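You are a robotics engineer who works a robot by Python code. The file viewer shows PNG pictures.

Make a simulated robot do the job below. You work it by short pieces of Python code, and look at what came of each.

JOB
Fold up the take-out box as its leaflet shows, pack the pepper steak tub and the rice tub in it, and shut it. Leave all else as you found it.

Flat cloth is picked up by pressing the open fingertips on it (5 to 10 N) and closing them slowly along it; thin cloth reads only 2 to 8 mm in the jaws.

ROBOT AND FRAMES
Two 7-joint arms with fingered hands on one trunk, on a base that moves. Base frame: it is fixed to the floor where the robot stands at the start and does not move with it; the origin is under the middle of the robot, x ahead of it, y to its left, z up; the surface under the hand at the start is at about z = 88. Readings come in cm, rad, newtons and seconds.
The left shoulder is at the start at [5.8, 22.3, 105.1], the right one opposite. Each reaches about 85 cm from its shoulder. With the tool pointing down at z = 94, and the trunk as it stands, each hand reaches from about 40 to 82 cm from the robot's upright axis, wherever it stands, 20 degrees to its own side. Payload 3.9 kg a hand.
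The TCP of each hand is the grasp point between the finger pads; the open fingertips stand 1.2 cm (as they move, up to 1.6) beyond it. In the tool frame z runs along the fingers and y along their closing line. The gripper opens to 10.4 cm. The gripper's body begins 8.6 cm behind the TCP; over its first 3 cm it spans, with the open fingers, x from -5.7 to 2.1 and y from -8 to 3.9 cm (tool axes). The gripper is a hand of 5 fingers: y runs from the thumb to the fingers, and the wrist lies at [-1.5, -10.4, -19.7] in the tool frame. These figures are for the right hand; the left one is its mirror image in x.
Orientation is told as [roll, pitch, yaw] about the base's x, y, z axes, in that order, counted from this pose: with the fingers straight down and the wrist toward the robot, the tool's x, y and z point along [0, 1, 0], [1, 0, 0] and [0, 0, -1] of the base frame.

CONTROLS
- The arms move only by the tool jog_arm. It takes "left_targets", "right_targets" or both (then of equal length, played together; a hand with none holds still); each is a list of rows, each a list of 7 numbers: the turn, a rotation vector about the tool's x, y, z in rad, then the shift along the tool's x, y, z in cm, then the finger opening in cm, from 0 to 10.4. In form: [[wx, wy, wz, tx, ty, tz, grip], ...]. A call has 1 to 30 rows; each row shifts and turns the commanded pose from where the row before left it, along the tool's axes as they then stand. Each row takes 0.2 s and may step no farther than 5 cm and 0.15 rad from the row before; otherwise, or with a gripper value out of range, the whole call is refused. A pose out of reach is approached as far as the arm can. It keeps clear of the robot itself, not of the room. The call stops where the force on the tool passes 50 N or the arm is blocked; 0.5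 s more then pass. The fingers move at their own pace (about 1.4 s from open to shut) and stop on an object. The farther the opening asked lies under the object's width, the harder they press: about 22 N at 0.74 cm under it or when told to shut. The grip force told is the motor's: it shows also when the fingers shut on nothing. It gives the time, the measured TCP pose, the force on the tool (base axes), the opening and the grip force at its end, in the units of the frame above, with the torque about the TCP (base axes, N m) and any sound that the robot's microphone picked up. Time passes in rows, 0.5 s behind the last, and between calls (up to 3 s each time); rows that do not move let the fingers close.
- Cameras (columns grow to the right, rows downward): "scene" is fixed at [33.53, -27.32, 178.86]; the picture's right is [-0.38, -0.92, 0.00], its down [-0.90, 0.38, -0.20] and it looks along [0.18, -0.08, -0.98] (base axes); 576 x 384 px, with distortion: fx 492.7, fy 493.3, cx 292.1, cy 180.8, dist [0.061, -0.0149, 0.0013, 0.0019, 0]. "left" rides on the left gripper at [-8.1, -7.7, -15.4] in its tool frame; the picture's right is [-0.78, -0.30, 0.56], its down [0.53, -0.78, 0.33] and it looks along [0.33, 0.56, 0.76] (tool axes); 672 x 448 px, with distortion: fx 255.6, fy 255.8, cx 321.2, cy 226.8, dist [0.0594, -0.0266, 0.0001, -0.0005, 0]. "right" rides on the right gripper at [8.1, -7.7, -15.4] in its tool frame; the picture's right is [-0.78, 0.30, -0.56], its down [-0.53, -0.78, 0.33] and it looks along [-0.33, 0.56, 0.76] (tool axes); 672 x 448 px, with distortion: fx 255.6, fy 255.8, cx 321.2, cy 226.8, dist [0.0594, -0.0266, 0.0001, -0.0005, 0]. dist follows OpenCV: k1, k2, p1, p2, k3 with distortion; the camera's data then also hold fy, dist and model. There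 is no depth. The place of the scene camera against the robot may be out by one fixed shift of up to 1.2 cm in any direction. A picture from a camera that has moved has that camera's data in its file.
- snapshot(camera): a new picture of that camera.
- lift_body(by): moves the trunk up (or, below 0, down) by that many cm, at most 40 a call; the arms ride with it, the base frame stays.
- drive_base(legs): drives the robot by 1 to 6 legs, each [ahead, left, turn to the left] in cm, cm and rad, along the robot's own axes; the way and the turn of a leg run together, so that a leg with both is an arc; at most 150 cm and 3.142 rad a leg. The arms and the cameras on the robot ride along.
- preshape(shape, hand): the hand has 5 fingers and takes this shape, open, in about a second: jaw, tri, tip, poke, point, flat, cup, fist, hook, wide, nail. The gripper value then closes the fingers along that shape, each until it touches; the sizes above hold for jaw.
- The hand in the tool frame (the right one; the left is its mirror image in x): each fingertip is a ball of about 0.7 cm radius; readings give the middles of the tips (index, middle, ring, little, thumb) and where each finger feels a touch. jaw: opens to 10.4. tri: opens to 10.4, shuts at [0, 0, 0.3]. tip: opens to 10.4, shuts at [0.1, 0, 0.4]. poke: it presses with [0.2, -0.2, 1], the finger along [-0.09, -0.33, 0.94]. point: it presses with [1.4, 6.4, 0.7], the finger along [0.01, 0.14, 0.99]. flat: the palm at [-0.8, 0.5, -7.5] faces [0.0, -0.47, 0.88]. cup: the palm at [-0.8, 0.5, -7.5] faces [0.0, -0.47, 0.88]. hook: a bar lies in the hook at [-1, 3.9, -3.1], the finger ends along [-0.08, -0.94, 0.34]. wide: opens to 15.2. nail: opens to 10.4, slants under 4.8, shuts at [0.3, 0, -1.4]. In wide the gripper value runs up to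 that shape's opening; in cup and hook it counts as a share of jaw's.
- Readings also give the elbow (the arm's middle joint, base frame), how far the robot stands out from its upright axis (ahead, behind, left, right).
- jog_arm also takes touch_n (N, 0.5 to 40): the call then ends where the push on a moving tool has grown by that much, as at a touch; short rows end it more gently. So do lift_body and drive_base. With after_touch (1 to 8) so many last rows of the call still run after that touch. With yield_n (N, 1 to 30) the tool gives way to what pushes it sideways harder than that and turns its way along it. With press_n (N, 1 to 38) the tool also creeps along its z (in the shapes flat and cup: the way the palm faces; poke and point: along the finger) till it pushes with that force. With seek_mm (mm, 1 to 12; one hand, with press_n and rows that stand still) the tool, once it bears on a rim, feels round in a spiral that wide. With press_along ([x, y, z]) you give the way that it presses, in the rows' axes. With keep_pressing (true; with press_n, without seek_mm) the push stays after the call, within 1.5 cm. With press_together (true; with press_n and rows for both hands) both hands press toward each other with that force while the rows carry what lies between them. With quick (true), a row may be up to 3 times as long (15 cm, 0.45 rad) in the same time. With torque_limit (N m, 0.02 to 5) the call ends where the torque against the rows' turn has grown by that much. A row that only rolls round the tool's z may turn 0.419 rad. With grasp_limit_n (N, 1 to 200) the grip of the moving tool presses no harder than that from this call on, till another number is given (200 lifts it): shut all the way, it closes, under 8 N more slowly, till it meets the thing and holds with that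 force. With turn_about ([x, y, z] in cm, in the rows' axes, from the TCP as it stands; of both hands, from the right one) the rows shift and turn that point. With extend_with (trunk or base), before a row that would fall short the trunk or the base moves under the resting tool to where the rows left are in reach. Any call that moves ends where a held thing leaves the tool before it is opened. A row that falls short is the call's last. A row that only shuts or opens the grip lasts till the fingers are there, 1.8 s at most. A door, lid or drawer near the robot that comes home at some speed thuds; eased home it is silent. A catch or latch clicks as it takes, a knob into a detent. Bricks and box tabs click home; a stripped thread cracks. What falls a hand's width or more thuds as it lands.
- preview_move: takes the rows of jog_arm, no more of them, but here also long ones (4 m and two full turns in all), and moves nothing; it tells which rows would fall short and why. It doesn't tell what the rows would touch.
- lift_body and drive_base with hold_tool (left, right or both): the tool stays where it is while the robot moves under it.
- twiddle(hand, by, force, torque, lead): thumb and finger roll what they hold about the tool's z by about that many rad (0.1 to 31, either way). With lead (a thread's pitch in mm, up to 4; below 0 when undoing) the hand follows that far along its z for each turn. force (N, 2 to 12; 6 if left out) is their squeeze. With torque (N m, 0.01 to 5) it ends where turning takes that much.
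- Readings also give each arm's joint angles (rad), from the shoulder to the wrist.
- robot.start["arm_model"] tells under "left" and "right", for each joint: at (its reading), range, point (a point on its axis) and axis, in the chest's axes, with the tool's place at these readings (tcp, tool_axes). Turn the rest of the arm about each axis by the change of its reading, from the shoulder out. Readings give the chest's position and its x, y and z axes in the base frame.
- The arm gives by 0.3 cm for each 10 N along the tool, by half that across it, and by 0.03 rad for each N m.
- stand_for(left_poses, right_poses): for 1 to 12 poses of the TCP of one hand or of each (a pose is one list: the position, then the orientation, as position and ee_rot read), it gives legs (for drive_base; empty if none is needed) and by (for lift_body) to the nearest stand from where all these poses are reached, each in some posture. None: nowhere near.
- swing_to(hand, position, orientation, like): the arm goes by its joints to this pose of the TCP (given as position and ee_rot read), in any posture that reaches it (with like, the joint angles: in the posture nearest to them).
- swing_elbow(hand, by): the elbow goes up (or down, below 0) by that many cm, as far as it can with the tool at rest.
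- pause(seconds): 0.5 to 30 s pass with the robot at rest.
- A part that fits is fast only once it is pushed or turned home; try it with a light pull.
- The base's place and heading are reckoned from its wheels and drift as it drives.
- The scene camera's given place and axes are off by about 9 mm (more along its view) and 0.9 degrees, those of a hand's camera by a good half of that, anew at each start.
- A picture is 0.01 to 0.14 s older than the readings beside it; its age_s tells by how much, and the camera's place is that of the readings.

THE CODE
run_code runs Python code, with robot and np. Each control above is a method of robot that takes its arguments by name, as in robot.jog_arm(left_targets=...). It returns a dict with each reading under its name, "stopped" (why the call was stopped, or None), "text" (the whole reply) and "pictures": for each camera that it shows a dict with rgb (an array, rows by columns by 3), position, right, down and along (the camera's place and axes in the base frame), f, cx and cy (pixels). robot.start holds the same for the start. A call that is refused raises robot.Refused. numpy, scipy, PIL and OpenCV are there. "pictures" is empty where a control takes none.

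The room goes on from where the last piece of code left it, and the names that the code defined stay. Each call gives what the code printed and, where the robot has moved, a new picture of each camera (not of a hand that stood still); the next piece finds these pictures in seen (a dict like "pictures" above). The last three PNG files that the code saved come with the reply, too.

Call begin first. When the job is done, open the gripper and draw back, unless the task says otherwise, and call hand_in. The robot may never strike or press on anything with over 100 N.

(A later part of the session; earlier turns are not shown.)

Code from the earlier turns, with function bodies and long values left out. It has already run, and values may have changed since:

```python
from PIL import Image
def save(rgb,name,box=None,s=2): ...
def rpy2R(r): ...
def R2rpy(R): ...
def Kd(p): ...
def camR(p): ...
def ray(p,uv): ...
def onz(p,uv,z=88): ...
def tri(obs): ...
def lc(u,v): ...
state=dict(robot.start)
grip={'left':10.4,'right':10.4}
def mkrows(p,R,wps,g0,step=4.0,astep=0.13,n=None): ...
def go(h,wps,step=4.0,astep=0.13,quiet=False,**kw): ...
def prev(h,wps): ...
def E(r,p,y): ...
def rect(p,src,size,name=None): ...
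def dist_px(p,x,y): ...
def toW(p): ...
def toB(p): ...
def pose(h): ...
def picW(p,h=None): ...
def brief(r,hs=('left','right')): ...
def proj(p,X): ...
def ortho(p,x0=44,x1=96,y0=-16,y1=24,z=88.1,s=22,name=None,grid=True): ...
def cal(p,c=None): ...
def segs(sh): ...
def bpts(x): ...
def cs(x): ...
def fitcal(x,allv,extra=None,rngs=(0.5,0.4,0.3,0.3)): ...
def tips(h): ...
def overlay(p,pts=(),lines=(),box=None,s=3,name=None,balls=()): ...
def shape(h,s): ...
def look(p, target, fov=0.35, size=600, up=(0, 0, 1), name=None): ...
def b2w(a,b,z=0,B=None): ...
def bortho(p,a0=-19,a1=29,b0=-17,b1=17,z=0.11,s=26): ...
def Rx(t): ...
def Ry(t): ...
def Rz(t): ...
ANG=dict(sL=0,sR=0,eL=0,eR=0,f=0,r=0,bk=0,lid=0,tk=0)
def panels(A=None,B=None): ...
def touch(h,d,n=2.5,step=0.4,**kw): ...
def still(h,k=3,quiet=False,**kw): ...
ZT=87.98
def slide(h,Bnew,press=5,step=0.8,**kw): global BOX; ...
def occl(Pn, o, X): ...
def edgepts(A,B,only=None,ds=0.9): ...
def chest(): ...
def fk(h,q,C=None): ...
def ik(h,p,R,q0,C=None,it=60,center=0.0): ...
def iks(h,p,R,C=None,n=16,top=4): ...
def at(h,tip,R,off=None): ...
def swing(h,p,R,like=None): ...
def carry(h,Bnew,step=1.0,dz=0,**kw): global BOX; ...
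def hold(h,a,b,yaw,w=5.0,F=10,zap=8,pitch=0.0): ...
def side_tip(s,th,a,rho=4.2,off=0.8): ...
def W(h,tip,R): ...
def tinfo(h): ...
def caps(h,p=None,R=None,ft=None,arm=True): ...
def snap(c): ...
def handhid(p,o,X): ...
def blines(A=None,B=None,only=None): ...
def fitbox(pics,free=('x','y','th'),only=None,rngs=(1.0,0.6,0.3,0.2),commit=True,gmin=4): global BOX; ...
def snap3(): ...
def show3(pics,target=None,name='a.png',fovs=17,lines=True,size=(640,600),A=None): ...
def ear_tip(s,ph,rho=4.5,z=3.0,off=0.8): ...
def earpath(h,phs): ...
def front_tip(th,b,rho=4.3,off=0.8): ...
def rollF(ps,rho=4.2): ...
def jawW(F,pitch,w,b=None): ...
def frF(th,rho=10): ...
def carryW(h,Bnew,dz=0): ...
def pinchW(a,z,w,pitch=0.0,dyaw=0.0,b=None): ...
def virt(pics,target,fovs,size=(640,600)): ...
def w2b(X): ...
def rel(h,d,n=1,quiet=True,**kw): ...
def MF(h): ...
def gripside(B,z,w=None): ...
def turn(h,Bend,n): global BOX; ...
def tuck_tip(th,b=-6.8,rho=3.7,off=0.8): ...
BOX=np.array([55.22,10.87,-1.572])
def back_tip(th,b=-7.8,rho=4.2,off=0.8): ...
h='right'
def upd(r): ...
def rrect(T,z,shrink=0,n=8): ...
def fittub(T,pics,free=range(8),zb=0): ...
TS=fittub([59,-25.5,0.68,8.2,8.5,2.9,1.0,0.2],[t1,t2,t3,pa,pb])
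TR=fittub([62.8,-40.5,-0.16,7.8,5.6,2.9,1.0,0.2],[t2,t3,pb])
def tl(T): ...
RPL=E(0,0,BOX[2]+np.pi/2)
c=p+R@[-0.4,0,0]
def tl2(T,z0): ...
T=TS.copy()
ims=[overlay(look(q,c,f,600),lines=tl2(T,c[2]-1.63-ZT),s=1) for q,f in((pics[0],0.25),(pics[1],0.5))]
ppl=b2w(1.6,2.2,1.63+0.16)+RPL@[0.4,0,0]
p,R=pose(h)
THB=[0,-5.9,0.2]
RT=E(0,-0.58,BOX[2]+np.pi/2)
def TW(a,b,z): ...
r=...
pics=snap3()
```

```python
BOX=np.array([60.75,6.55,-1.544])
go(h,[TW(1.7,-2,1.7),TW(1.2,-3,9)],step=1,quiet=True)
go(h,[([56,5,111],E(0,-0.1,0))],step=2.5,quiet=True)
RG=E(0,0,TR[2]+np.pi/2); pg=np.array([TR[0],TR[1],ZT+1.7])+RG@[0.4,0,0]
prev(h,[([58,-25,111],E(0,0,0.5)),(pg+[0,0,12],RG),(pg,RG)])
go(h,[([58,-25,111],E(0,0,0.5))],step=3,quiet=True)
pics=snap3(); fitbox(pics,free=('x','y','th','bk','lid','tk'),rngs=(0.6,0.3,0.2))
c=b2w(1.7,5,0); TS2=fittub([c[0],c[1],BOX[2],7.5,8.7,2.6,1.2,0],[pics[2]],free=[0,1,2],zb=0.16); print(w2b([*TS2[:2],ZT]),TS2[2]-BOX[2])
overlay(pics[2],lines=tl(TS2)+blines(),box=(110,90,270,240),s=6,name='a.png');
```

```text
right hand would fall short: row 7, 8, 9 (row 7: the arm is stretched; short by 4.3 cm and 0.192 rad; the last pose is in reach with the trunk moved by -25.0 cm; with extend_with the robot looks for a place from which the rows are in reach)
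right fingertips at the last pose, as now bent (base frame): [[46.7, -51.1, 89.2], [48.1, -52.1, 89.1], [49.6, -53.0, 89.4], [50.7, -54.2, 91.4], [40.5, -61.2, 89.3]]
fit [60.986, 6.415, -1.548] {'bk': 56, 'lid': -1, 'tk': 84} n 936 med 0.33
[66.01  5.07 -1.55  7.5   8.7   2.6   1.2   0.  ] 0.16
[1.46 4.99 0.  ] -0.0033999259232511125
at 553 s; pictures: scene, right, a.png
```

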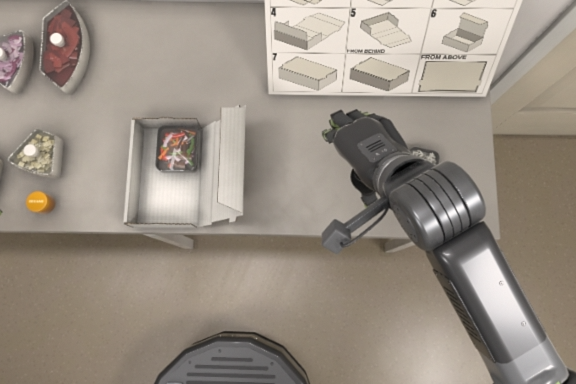

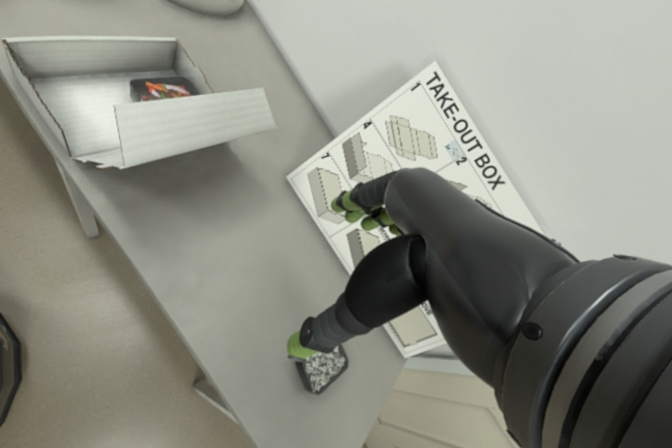

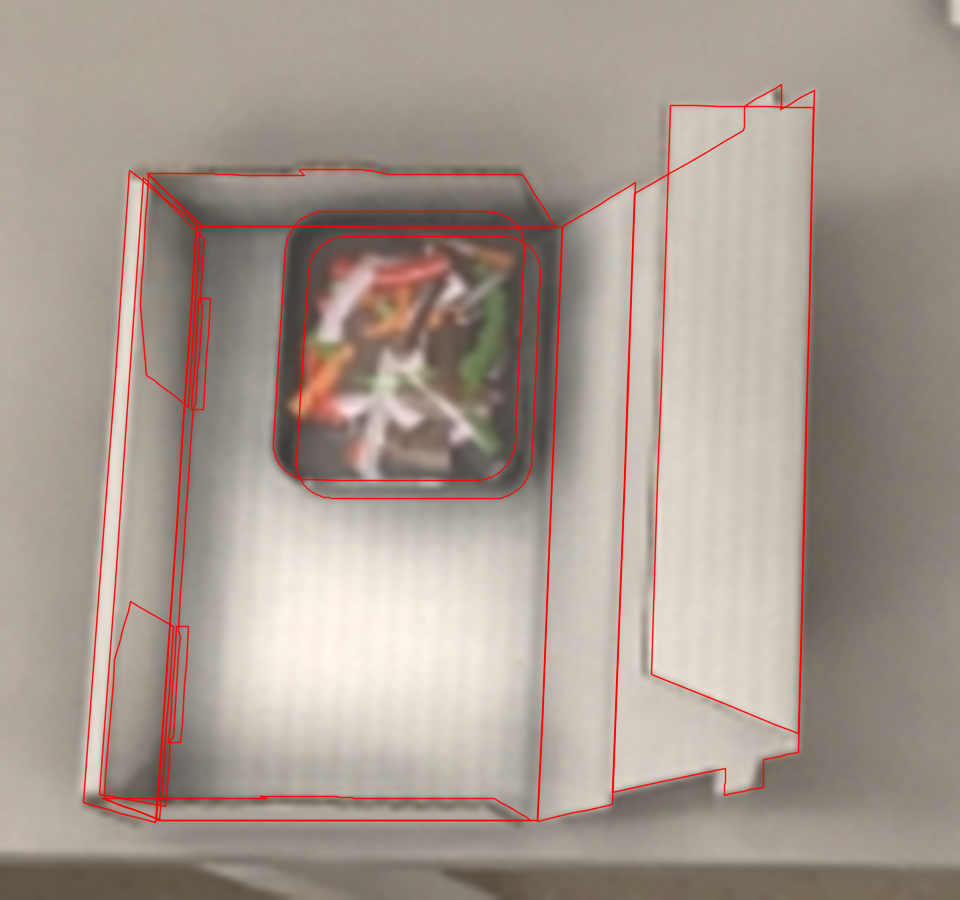

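```python
RG=E(0,0,TR[2]); pg=np.array([TR[0],TR[1],ZT+1.65])+RG@[0.3,0,0]
RM=E(0,0,0.95); pm=np.array([58,-26,ZT+1.65])+RM@[0.3,0,0]
prev(h,[(pg+[0,0,12],RG),(pg,RG),(pg+[0,0,3],),(pm+[0,0,3],RM),(pm,)])
go(h,[(pg+[0,0,12],RG,9.5),(pg+[0,0,4.5],RG)],step=2.5,quiet=True)
pr=snap('right'); overlay(pr,lines=tl(TR),box=(200,120,520,440),s=2,name='a.png')
r=go(h,[(pg,RG)],step=0.6,touch_n=4)
if not r['stopped']:
    go(h,[(None,None,6.3)],grasp_limit_n=8,quiet=True); r=still(h,4)
    r=go(h,[(pg+[0,0,2.0],)],step=0.6); r=upd(robot.pause(seconds=1.0)); brief(r,(h,))
    pr=snap('right'); save(pr['rgb'],'b.png',(200,120,520,440),2)
```

```text
every row is in reach
right fingertips at the last pose, as now bent (base frame): [[49.8, -37.0, 89.2], [50.6, -38.5, 89.1], [51.6, -39.9, 89.4], [52.2, -41.4, 91.4], [40.0, -43.6, 89.4]]
t=557.8 stop=None
 right p=[ 63.25 -40.53  89.6 ] rpy=[ 0.  -0.  -0.2] F=[-0.05  0.63  0.2 ] w=9.66 gf=0.0
t=560.0 stop=None
 right p=[ 63.26 -40.55  89.59] rpy=[ 0.  -0.  -0.2] F=[ 0.17 -0.14  0.2 ] w=7.08 gf=8.4
  | left_mean force: [-0.02, -0.01, -0.3]
  | right_mean force: [0.23, -0.08, -0.29]
  | right_touch: [[0.63, 3.87, 0.37], [-1.06, 3.84, 0.39], [-2.56, 3.49, -0.04], -, [-0.01, -3.77, 0.38]]
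t=561.2 stop=None
 right p=[ 63.2  -40.58  91.43] rpy=[ 0.  -0.  -0.2] F=[ 0.07 -0.41 -0.4 ] w=7.09 gf=8.2
  | right_touch: [[0.63, 3.79, 0.4], [-1.09, 3.81, 0.4], [-2.54, 3.54, 0.0], -, [0.08, -3.83, 0.32]]
t=562.2 stop=None
 right p=[ 63.2  -40.55  91.4 ] rpy=[ 0.  -0.  -0.2] F=[-0.82  0.63 -0.2 ] w=7.09 gf=7.7
  | left_mean force: [0.04, 0.09, 0.11]
  | right_mean force: [0.08, 0.05, -0.88]
  | right_touch: [[0.64, 3.87, 0.41], [-1.07, 3.86, 0.4], [-2.49, 3.47, 0.03], -, [-0.01, -3.76, 0.22]]
at 562 s; pictures: scene, right, a.png, b.png
```

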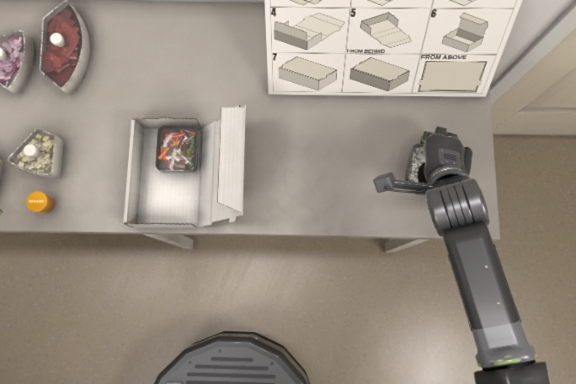

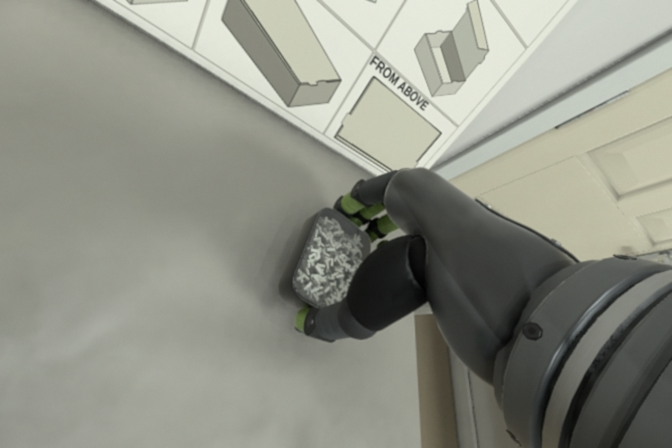

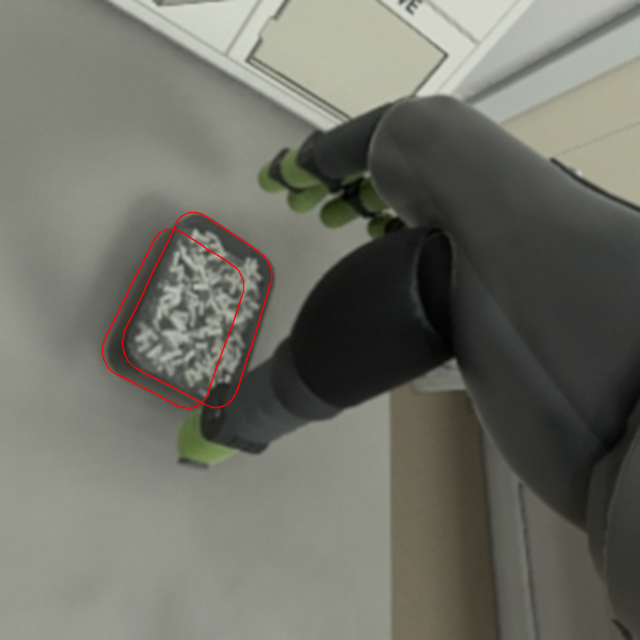

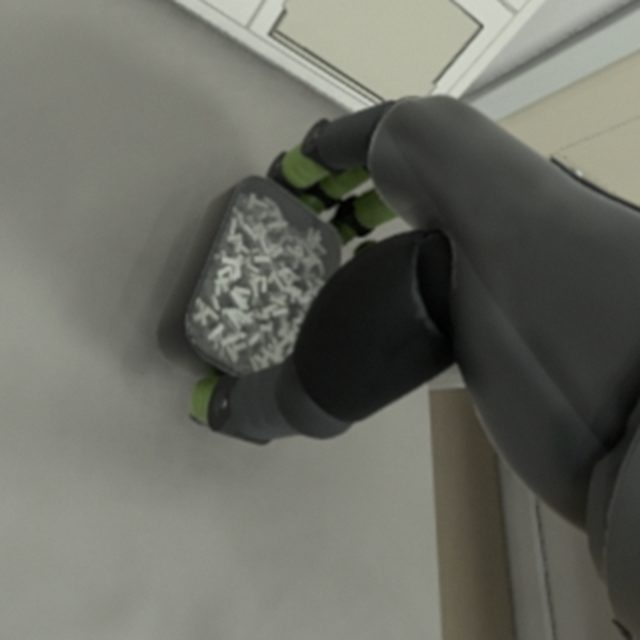

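```python
go(h,[(pm+[0,0,2.0],RM),(pm+[0,0,0.9],RM)],step=1.5,astep=0.1,quiet=True)
r=touch(h,[0,0,-1.4],n=3,step=0.15)
go(h,[(None,None,9.0)],quiet=True); still(h,3,quiet=True)
p,R=pose(h); c=p+R@[-0.3,0,0]; go(h,[(p+[0,0,7],)],step=1.2,quiet=True)
t1=snap('right'); RG=E(0,0,0.95-np.pi/2)
go(h,[(c+[0,0,7],RG,7.5)],quiet=True); t2=snap('right'); t3=snap('scene')
TR2=fittub([c[0],c[1],0.95,7.55,5.6,2.5,1.14,0],[t1,t2],free=[0,1,2]); print(c)
ims=[overlay(look(q,[TR2[0],TR2[1],90],0.28,600),lines=tl(TR2),s=1) for q in(t1,t2)]
Image.fromarray(np.hstack(ims)).save('a.png')
```

```text
t=567.6 stop=None
 right p=[ 57.78 -25.89  89.49] rpy=[ 0.   -0.    0.95] F=[-1.25  0.11  0.1 ] w=7.12 gf=8.4
  | right_touch: [[0.67, 3.78, 0.44], [-1.06, 3.74, 0.38], [-2.51, 3.54, 0.0], -, [0.06, -3.82, 0.28]]
[ 57.83 -25.95   0.93   7.55   5.6    2.5    1.14   0.  ] 0.61
[ 58.02 -25.95  89.32]
at 574 s; pictures: scene, right, a.png
```

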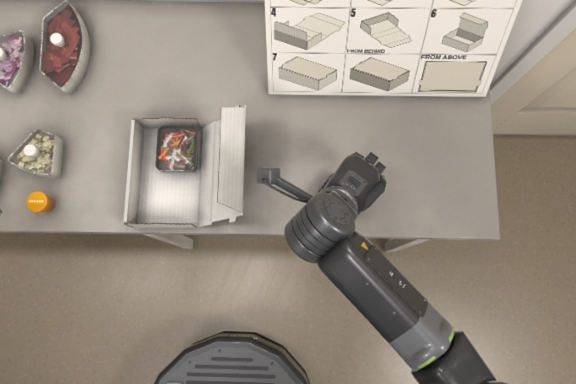

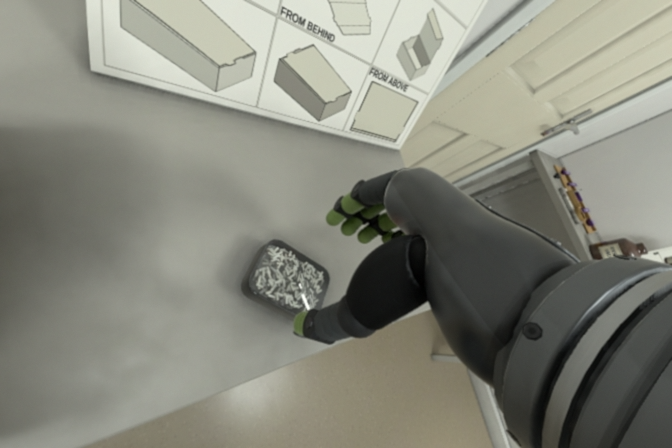

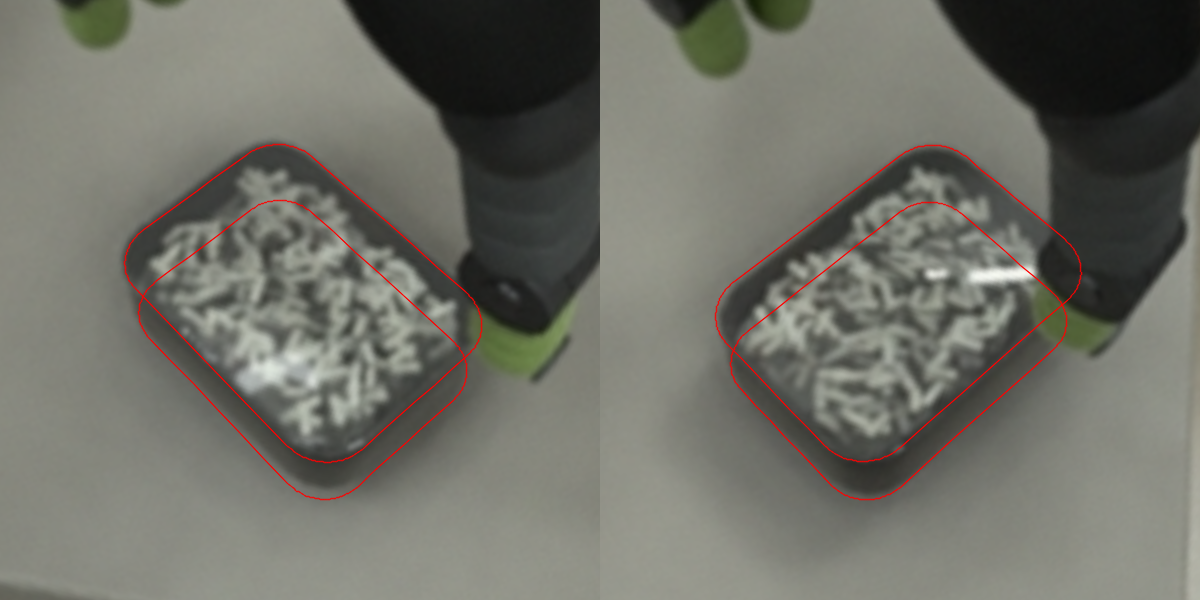

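```python
import inspect
print(TR2, BOX, ANG, ZT)
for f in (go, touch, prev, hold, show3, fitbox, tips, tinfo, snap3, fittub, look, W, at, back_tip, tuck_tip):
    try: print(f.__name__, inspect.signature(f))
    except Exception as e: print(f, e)
print(pose('right')); print(pose('left'))
P=snap3()
from PIL import Image
for k in P:
    Image.fromarray(P[k]['rgb']).save(f'{k}.png')
```

```text
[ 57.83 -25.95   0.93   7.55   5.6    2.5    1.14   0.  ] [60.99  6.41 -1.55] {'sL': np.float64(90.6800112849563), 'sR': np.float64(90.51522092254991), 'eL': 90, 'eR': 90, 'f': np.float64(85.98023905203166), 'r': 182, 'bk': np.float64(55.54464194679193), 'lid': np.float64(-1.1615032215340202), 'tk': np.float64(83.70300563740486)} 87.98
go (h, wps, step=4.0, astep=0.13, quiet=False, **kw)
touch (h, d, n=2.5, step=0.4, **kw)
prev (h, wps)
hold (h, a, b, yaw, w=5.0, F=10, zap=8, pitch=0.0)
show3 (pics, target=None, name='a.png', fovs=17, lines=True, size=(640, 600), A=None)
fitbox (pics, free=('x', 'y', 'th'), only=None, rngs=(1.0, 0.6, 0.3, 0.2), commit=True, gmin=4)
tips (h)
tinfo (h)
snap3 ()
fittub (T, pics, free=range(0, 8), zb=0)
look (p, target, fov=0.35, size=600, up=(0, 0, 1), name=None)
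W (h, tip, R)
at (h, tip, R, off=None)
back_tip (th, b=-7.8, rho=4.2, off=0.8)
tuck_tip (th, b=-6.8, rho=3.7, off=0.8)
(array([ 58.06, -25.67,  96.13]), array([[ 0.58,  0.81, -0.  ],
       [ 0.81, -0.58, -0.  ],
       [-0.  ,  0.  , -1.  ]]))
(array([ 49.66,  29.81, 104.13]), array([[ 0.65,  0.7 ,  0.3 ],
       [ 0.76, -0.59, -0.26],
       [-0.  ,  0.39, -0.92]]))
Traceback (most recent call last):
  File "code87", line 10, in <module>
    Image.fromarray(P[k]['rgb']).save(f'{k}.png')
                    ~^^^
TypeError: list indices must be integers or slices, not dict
at 574 s; pictures: none, as the robot has not moved
```

```python
for k,p in zip(('scene','left','right'),P):
    Image.fromarray(p['rgb']).save(f'{k}.png')
```

```text
at 574 s; pictures: scene.png, left.png, right.png
```

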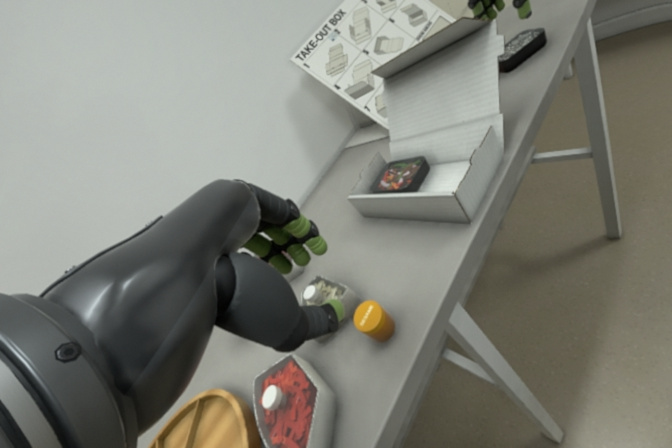

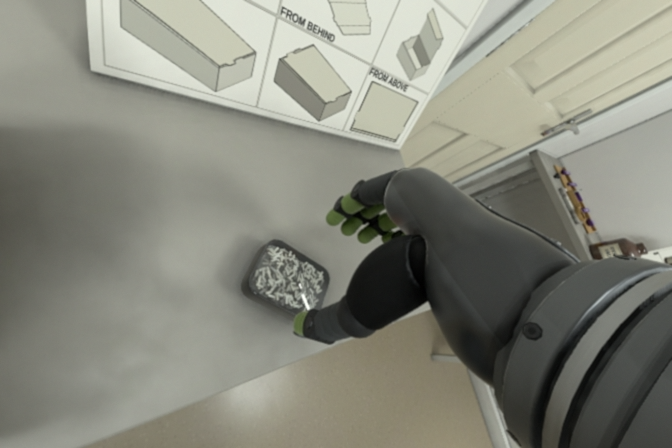

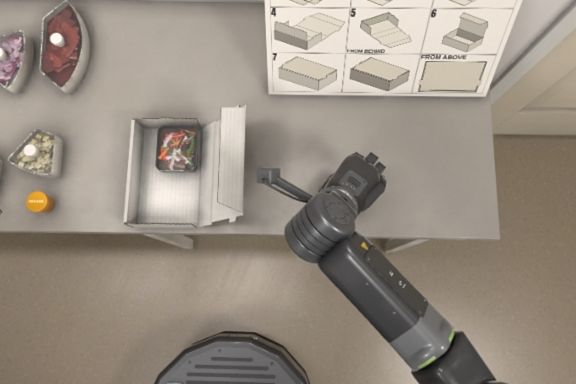

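```python
h='right'
RG=E(0,0,TR2[2]-np.pi/2)
pg=np.array([TR2[0],TR2[1],ZT+1.65])+RG@np.array([0.4,0,0])
print(pg, grip)
go(h,[(pg+[0,0,3],RG,7.5)],quiet=True)
r=go(h,[(pg,RG)],step=0.5,touch_n=3)
tinfo(h)
r=go(h,[(pose(h)[0],RG,4.4)],grasp_limit_n=9)
r=still(h,4)
print(tips(h)); tinfo(h)
r=go(h,[(pose(h)[0]+[0,0,3],RG)],step=1)
```

```text
[ 58.06 -25.63  89.63] {'left': 3.5, 'right': 7.5}
t=576.7 stop=None
 right p=[ 58.1  -26.03  89.59] rpy=[ 0.   -0.   -0.64] F=[-0.25 -0.43  0.8 ] w=7.56 gf=0.1
   idx [ 62.01 -28.18  89.17] touch None
t=577.4 stop=None
 right p=[ 58.04 -25.96  89.68] rpy=[ 0.    0.   -0.65] F=[-0.29 -0.34  0.7 ] w=5.48 gf=4.6
  | right_touch: [[0.61, 2.63, 0.39], [-1.12, 2.61, 0.39], [-2.74, 2.64, 0.07], -, [-0.02, -3.01, 0.24]]
t=578.4 stop=None
 right p=[ 58.05 -25.94  89.67] rpy=[ 0.01  0.01 -0.65] F=[0.64 0.28 0.9 ] w=4.97 gf=9.2
  | left_mean force: [0.1, -0.25, -0.11]
  | right_mean force: [-0.09, -0.17, 0.04]
  | right_touch: [[0.64, 2.66, 0.29], [-1.14, 2.66, 0.44], [-2.6, 2.59, -0.03], -, [0.07, -3.0, 0.31]]
[[ 60.83 -27.31  89.28]
 [ 59.97 -28.72  89.21]
 [ 58.94 -30.05  89.64]
 [ 57.71 -30.95  90.83]
 [ 55.34 -23.83  89.32]]
   idx [ 60.83 -27.31  89.28] touch [[0.64, 2.66, 0.29], [-1.14, 2.66, 0.44], [-2.6, 2.59, -0.03], None, [0.07, -3.0, 0.31]]
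t=579.5 stop=None
 right p=[ 58.14 -25.91  92.66] rpy=[-0.    0.   -0.65] F=[-0.32 -0.03 -1.1 ] w=4.97 gf=9.0
  | right_touch: [[0.53, 2.55, 0.34], [-1.1, 2.56, 0.39], [-2.55, 2.59, 0.01], -, [-0.06, -3.02, 0.22]]
at 580 s; pictures: scene, right
```

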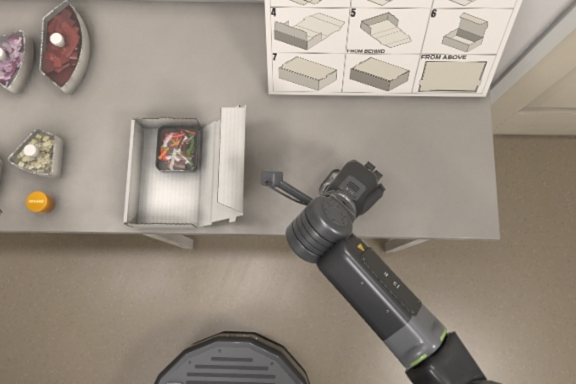

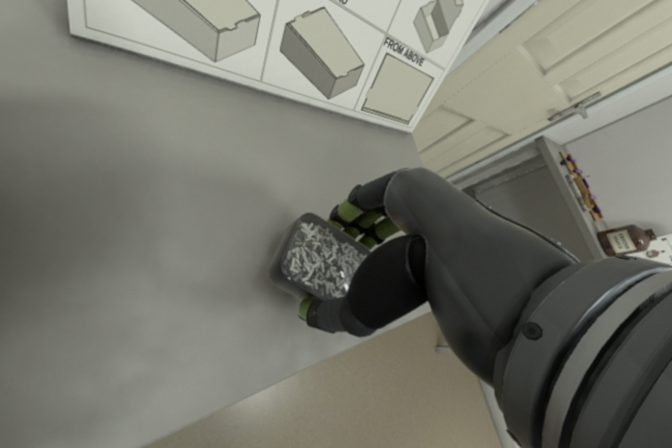

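```python
RPL=E(0,0,BOX[2]+np.pi/2)
pp=b2w(1.5,-4.2,1.65+0.16)+RPL@np.array([0.4,0,0])
p0=pose(h)[0]
wps=[(np.array([p0[0],p0[1],111.]),RG),(np.array([pp[0],-10,111.]),E(0,0,-0.2)),(np.array([pp[0],pp[1],111.]),RPL),(pp+[0,0,8],RPL)]
prev(h,wps+[(pp,RPL)])
```

```text
every row is in reach
right fingertips at the last pose, as now bent (base frame): [[59.6, -12.3, 89.3], [59.0, -13.9, 89.3], [58.4, -15.4, 89.7], [57.4, -16.6, 90.9], [53.2, -10.4, 89.4]]
at 580 s; pictures: scene
```

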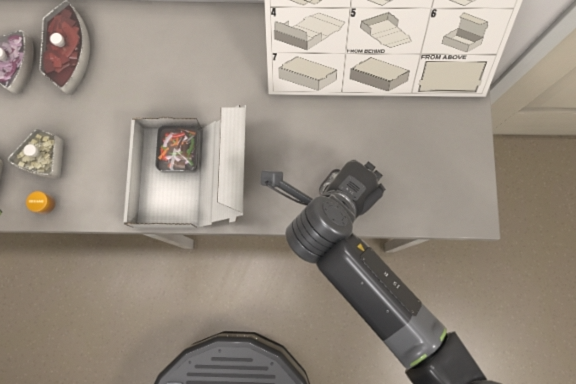

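```python
r=go(h,wps,step=2.5,astep=0.08)
P=snap3()
fitbox(P,free=('x','y','th'))
show3(P,b2w(1,-3,5),fovs=17)
print(tips(h))
```

```text
t=586.4 stop=None
 right p=[56.73  5.27 97.77] rpy=[ 0.   -0.01  0.03] F=[-0.23  0.77 -0.3 ] w=5.00 gf=9.2
  | right_touch: [[0.46, 2.58, 0.31], [-1.12, 2.6, 0.36], [-2.73, 2.58, -0.07], -, [0.0, -3.1, 0.28]]
fit [60.968, 6.443, -1.55] {} n 667 med 0.29
[[59.79  5.81 97.41]
 [59.82  4.22 97.36]
 [59.95  2.52 97.82]
 [59.59  1.16 98.98]
 [53.3   5.21 97.38]]
at 586 s; pictures: scene, right, a.png
```

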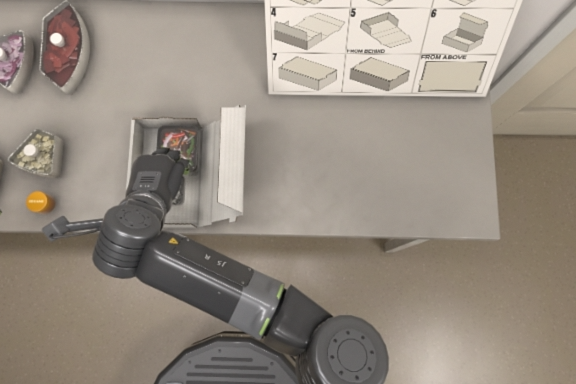

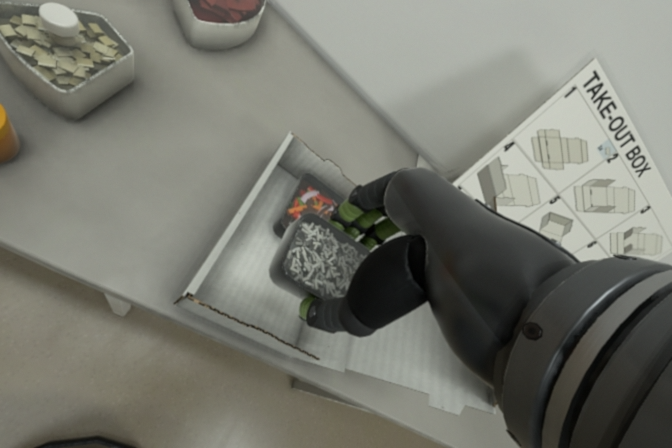

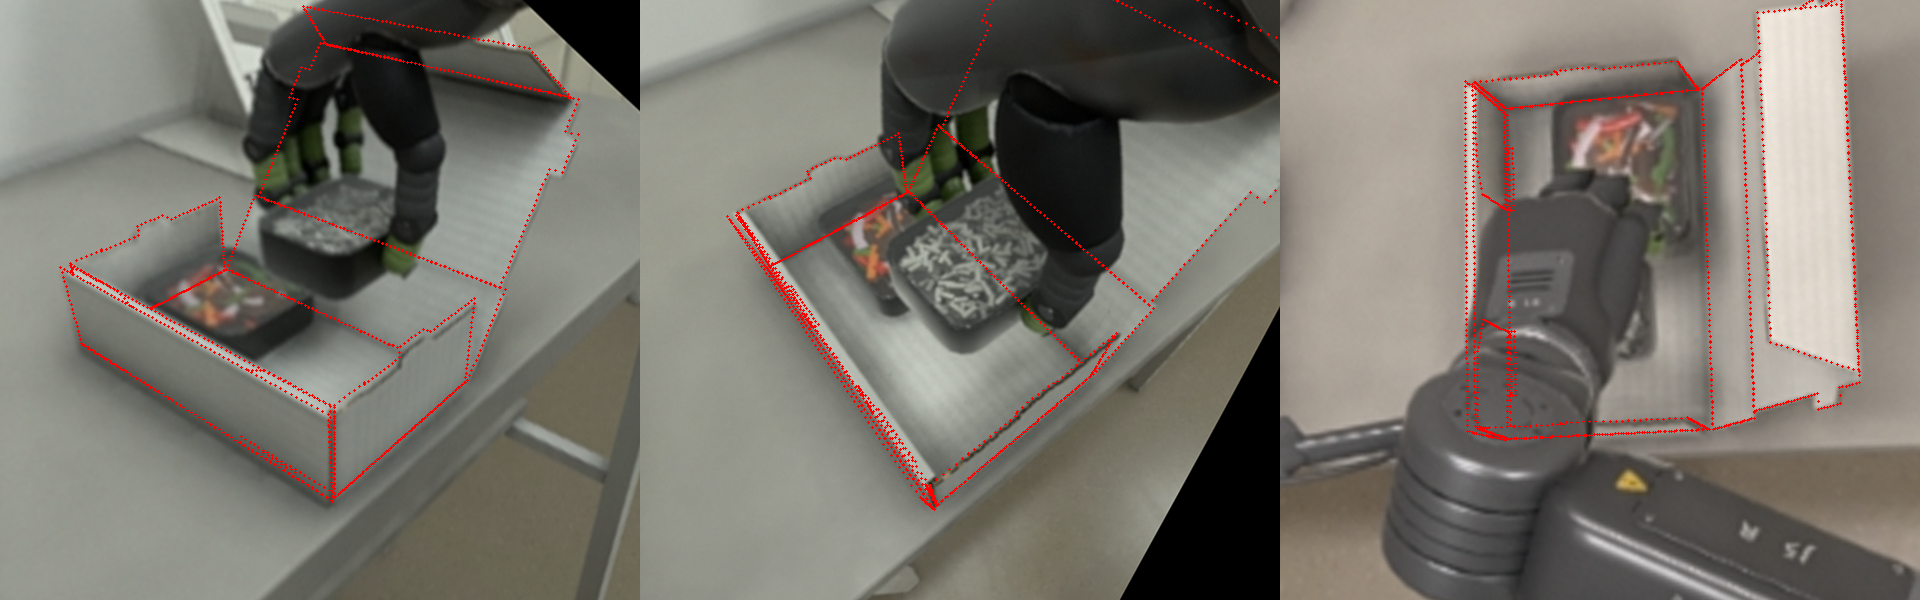

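```python
pp=b2w(1.5,-4.1,1.65+0.16)+RPL@np.array([0.4,0,0])
r=go(h,[(pp+[0,0,4.5],RPL)],step=1,quiet=True)
r=go(h,[(pp+[0,0,1.0],RPL)],step=0.5,touch_n=2.5)
r=go(h,[(pp+[0,0,-0.5],RPL)],step=0.15,touch_n=2.0)
print(pp); tinfo(h)
P=snap3()
show3(P,b2w(1,-3,3),fovs=15)
```

```text
t=590.0 stop=stopped in row 7 (right hand): the force on the tool changed by as much as was asked; the commanded pose now lies on the row's line, as far along as the tool got
 right p=[56.82  5.46 91.01] rpy=[0.   0.   0.02] F=[ 0.   -0.76 -0.2 ] w=5.00 gf=8.6
  | right_touch: [[0.49, 2.68, 0.46], [-0.99, 2.58, 0.43], [-2.66, 2.61, -0.07], -, [-0.03, -2.93, 0.3]]
  | stopped in row 7 (right hand): the force on the tool changed by as much as was asked; the commanded pose now lies on the row's line, as far along as the tool got
t=591.2 stop=stopped in row 3 (right hand): the force on the tool changed by as much as was asked; the commanded pose now lies on the row's line, as far along as the tool got
 right p=[56.81  5.43 90.99] rpy=[-0.   -0.    0.02] F=[-0.5  -0.11  1.2 ] w=5.00 gf=9.2
  | right_touch: [[0.55, 2.57, 0.35], [-1.09, 2.59, 0.4], [-2.75, 2.52, -0.03], -, [-0.03, -3.0, 0.31]]
  | stopped in row 3 (right hand): the force on the tool changed by as much as was asked; the commanded pose now lies on the row's line, as far along as the tool got
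[56.89  5.26 89.79]
   idx [59.88  5.94 90.62] touch [[0.55, 2.57, 0.35], [-1.09, 2.59, 0.4], [-2.75, 2.52, -0.03], None, [-0.03, -3.0, 0.31]]
at 591 s; pictures: scene, right, a.png
```

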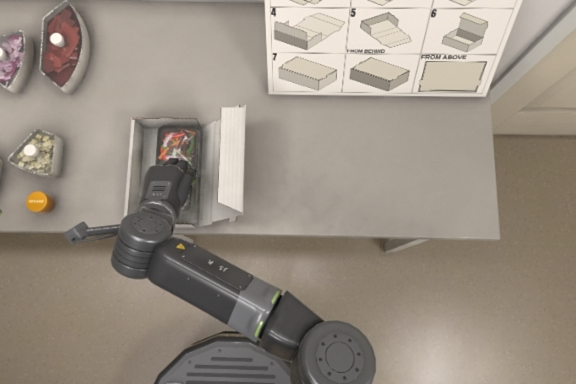

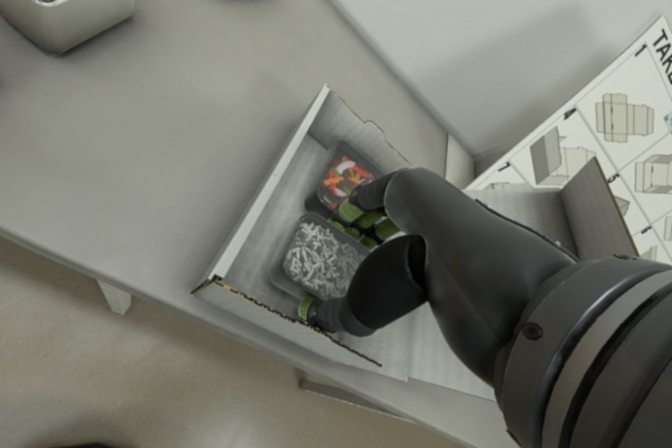

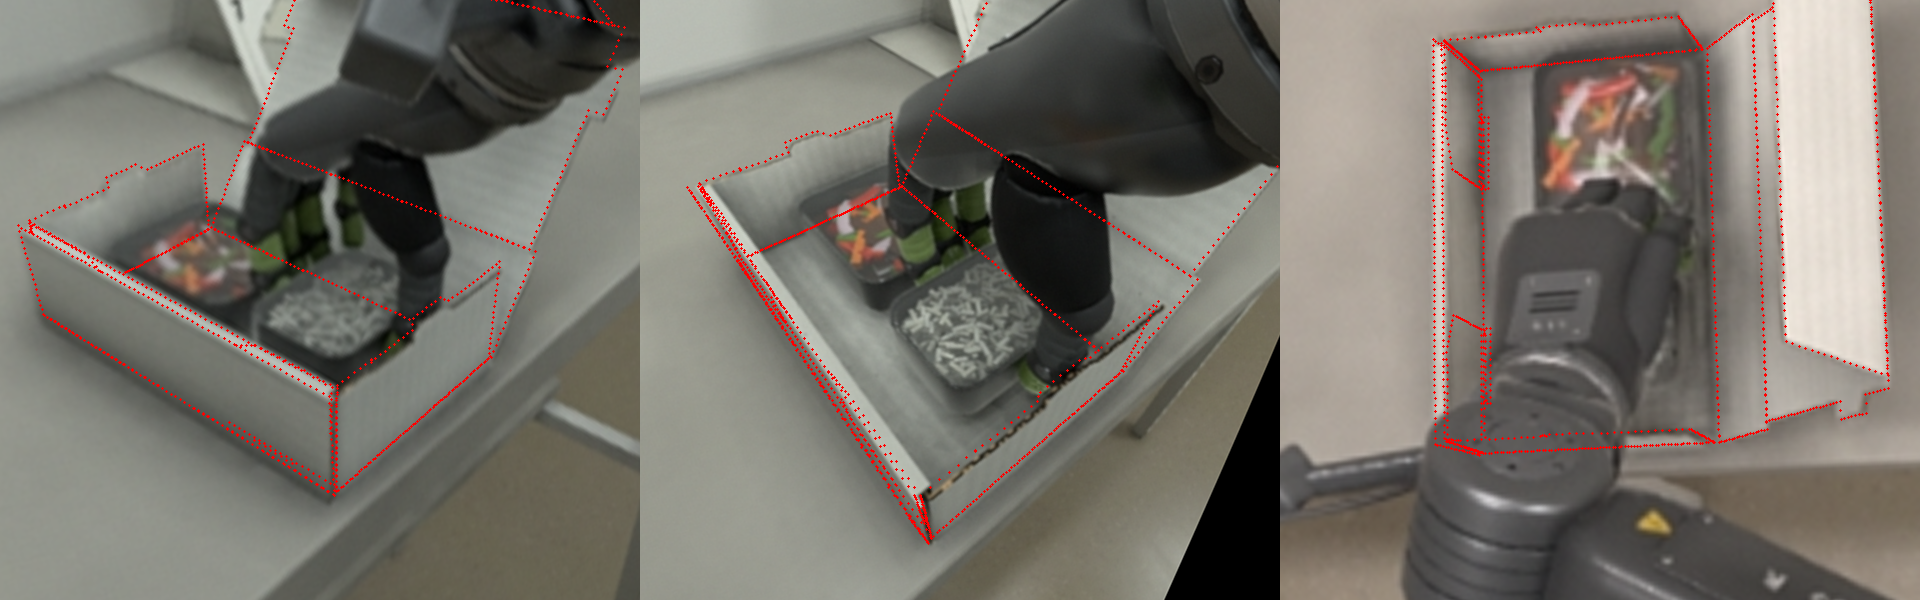

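```python
r=still(h,10)
print(r['text'])
P=snap3()
show3(P,b2w(1,-2,2),fovs=9,lines=False)
```

```text
t=593.5 stop=None
 right p=[56.81  5.43 91.01] rpy=[-0.   -0.    0.02] F=[-1.36 -1.13  0.8 ] w=4.90 gf=9.6
  | left_mean force: [0.03, -0.02, 0.06]
  | right_mean force: [-0.89, -0.1, 1.0]
  | right_touch: [[0.58, 2.6, 0.5], [-1.1, 2.53, 0.44], [-2.69, 2.54, -0.01], -, [-0.01, -2.93, 0.27]]
t: 593.5
left_position: [59.73, 13.68, 104.09]
left_ee_rot: [-0.001, -0.404, -1.108]
left_contact_force: [-1.0, -0.5, 0.5]
left_mean force: [0.03, -0.02, 0.06]
left_torque: [-0.02, 0.0, 0.02]
left_width: 3.32
left_grip_force: 0.0
left_shape: jaw
left_fingertips: [[-0.57, 2.5, 0.35], [1.19, 2.53, 0.37], [2.77, 2.44, 0.0], [4.22, 2.65, -1.28], [0.02, -2.52, 0.29]]
left_joint angles: [0.379, 1.073, -0.274, 1.84, 1.531, -0.831, -0.426]
left_elbow: [31.18, 49.39, 111.56]
right_position: [56.66, -11.6, 91.01]
right_ee_rot: [-0.003, -0.004, -0.389]
right_contact_force: [-1.7, -0.5, 0.8]
right_mean force: [-0.89, -0.1, 1.0]
right_torque: [-0.05, -0.06, -0.02]
right_width: 4.9
right_grip_force: 9.6
right_shape: jaw
right_fingertips: [[0.6, 3.07, 0.4], [-1.11, 3.18, 0.43], [-2.85, 3.18, 0.03], [-4.19, 2.75, -1.19], [0.04, -3.43, 0.37]]
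right_touch: [[0.58, 2.6, 0.5], [-1.1, 2.53, 0.44], [-2.69, 2.54, -0.01], -, [-0.01, -2.93, 0.27]]
right_joint angles: [1.147, 0.086, -1.408, 1.23, 0.531, -1.264, 1.201]
right_elbow: [21.73, -27.34, 112.81]
right joints allow a turn about the tool's z of: [1.047, -1.571]
trunk travel left (down, up): [-37.2, 1.9]
robot x, y, heading: [2.35, 5.93, -0.408]
stands out: [63.1, 31.6, 58.7, 29.9]
chest position: [0.32, 7.63, 125.69]
chest axes: [[0.9168, -0.3993, -0.0031], [0.3993, 0.9168, -0.0018], [0.0036, 0.0004, 1.0]]
at 594 s; pictures: scene, a.png
```

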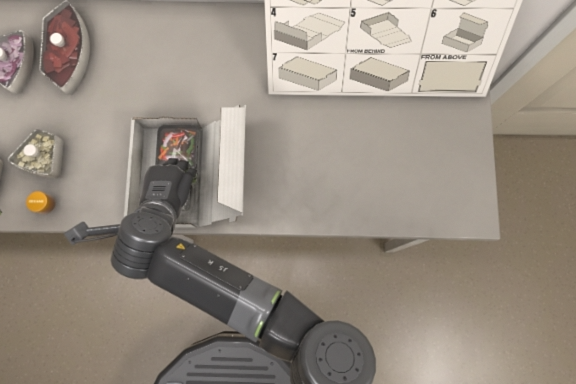

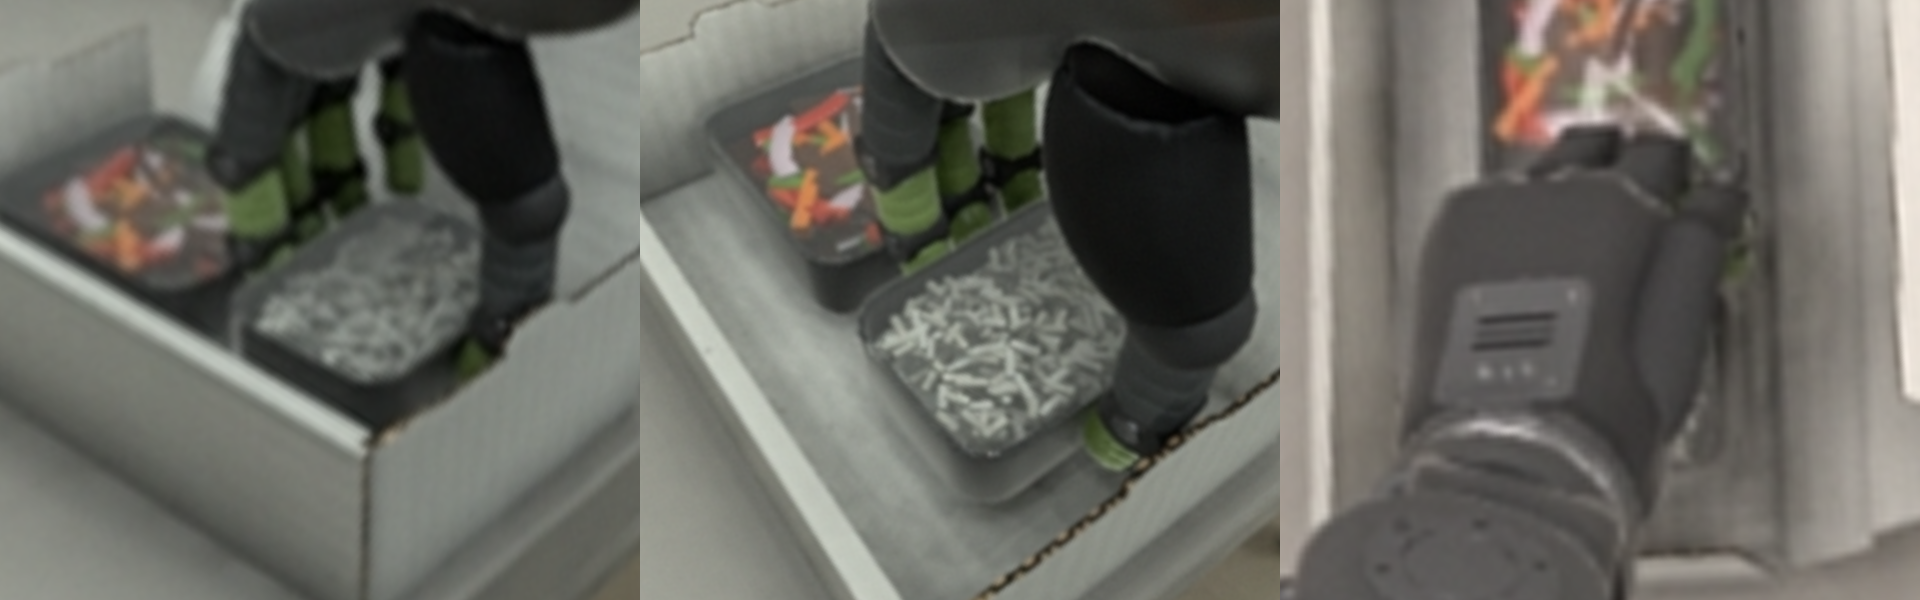

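```python
r=rel(h,[0,0,0.3]); r=rel(h,[-0.45,0,0],n=2)
print(MF(h))
r=touch(h,[0,0,-2.0],n=2.5,step=0.15)
r=still(h,8); print(state['right_torque'] if 'right_torque' in state else r['right_torque'])
P=snap3()
show3(P,b2w(1,-3,2),fovs=10,lines=False)
```

```text
[ 0.92  0.24 -0.29]
t=597.2 stop=stopped in row 8 (right hand): the force on the tool changed by as much as was asked; the commanded pose now lies on the row's line, as far along as the tool got
 right p=[56.37  5.34 90.29] rpy=[-0.    0.    0.02] F=[-0.08 -0.58 -1.6 ] w=4.88 gf=9.1
  | right_touch: [[0.65, 2.6, 0.41], [-1.1, 2.57, 0.45], [-2.66, 2.68, 0.04], -, [0.16, -2.98, 0.3]]
  | stopped in row 8 (right hand): the force on the tool changed by as much as was asked; the commanded pose now lies on the row's line, as far along as the tool got
t=598.9 stop=None
 right p=[56.38  5.35 90.33] rpy=[-0.    0.    0.02] F=[-1.22  0.56  0.6 ] w=4.88 gf=9.4
  | left_mean force: [-0.02, -0.19, 0.0]
  | right_mean force: [-0.29, 0.05, -0.87]
  | right_touch: [[0.65, 2.61, 0.36], [-1.12, 2.57, 0.39], [-2.71, 2.6, -0.04], -, [0.11, -3.0, 0.24]]
[-0.02, 0.03, -0.02]
at 599 s; pictures: scene, right, a.png
```

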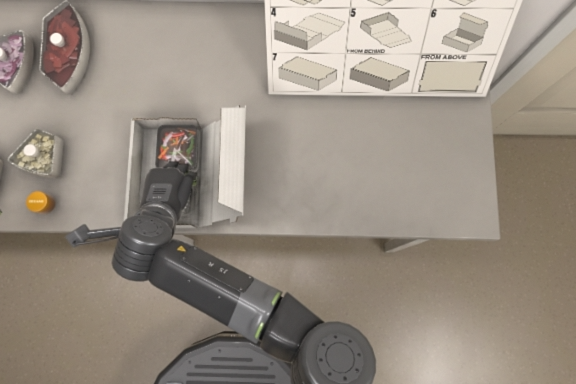

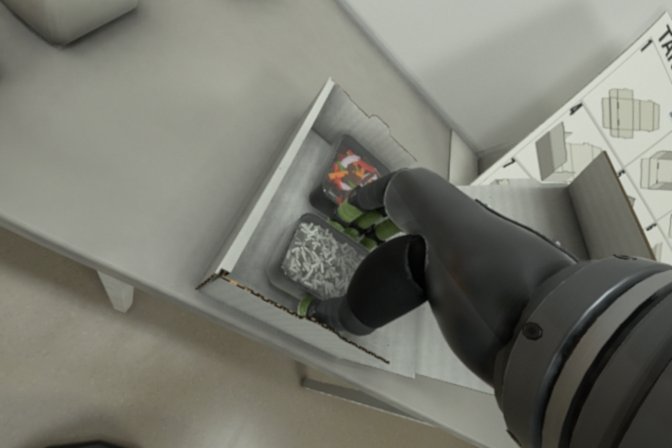

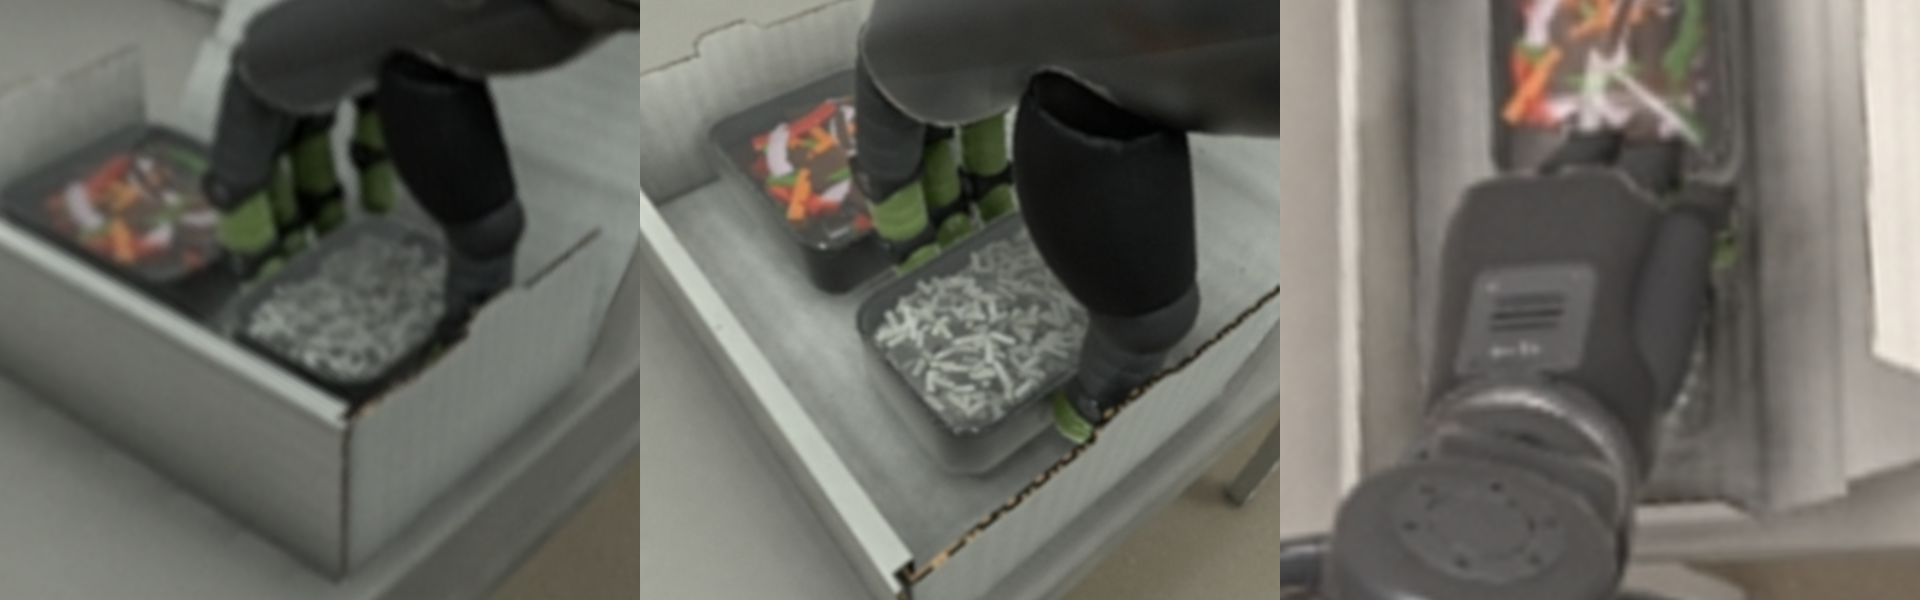

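```python
for i in range(5):
    r=rel(h,[0,0,-0.15])
    f=MF(h); print(pose(h)[0],f,state.get('right_torque'))
    if f[2]>1.0: break
P=snap3()
fitbox(P,free=('x','y','th'))
show3(P,b2w(1,-3,2),fovs=13,lines=True)
```

```text
[56.39  5.37 90.26] [-0.14  0.22  1.21] [-0.01, 0.04, -0.05]
fit [60.874, 6.079, -1.555] {} n 650 med 0.71
at 600 s; pictures: scene, a.png
```

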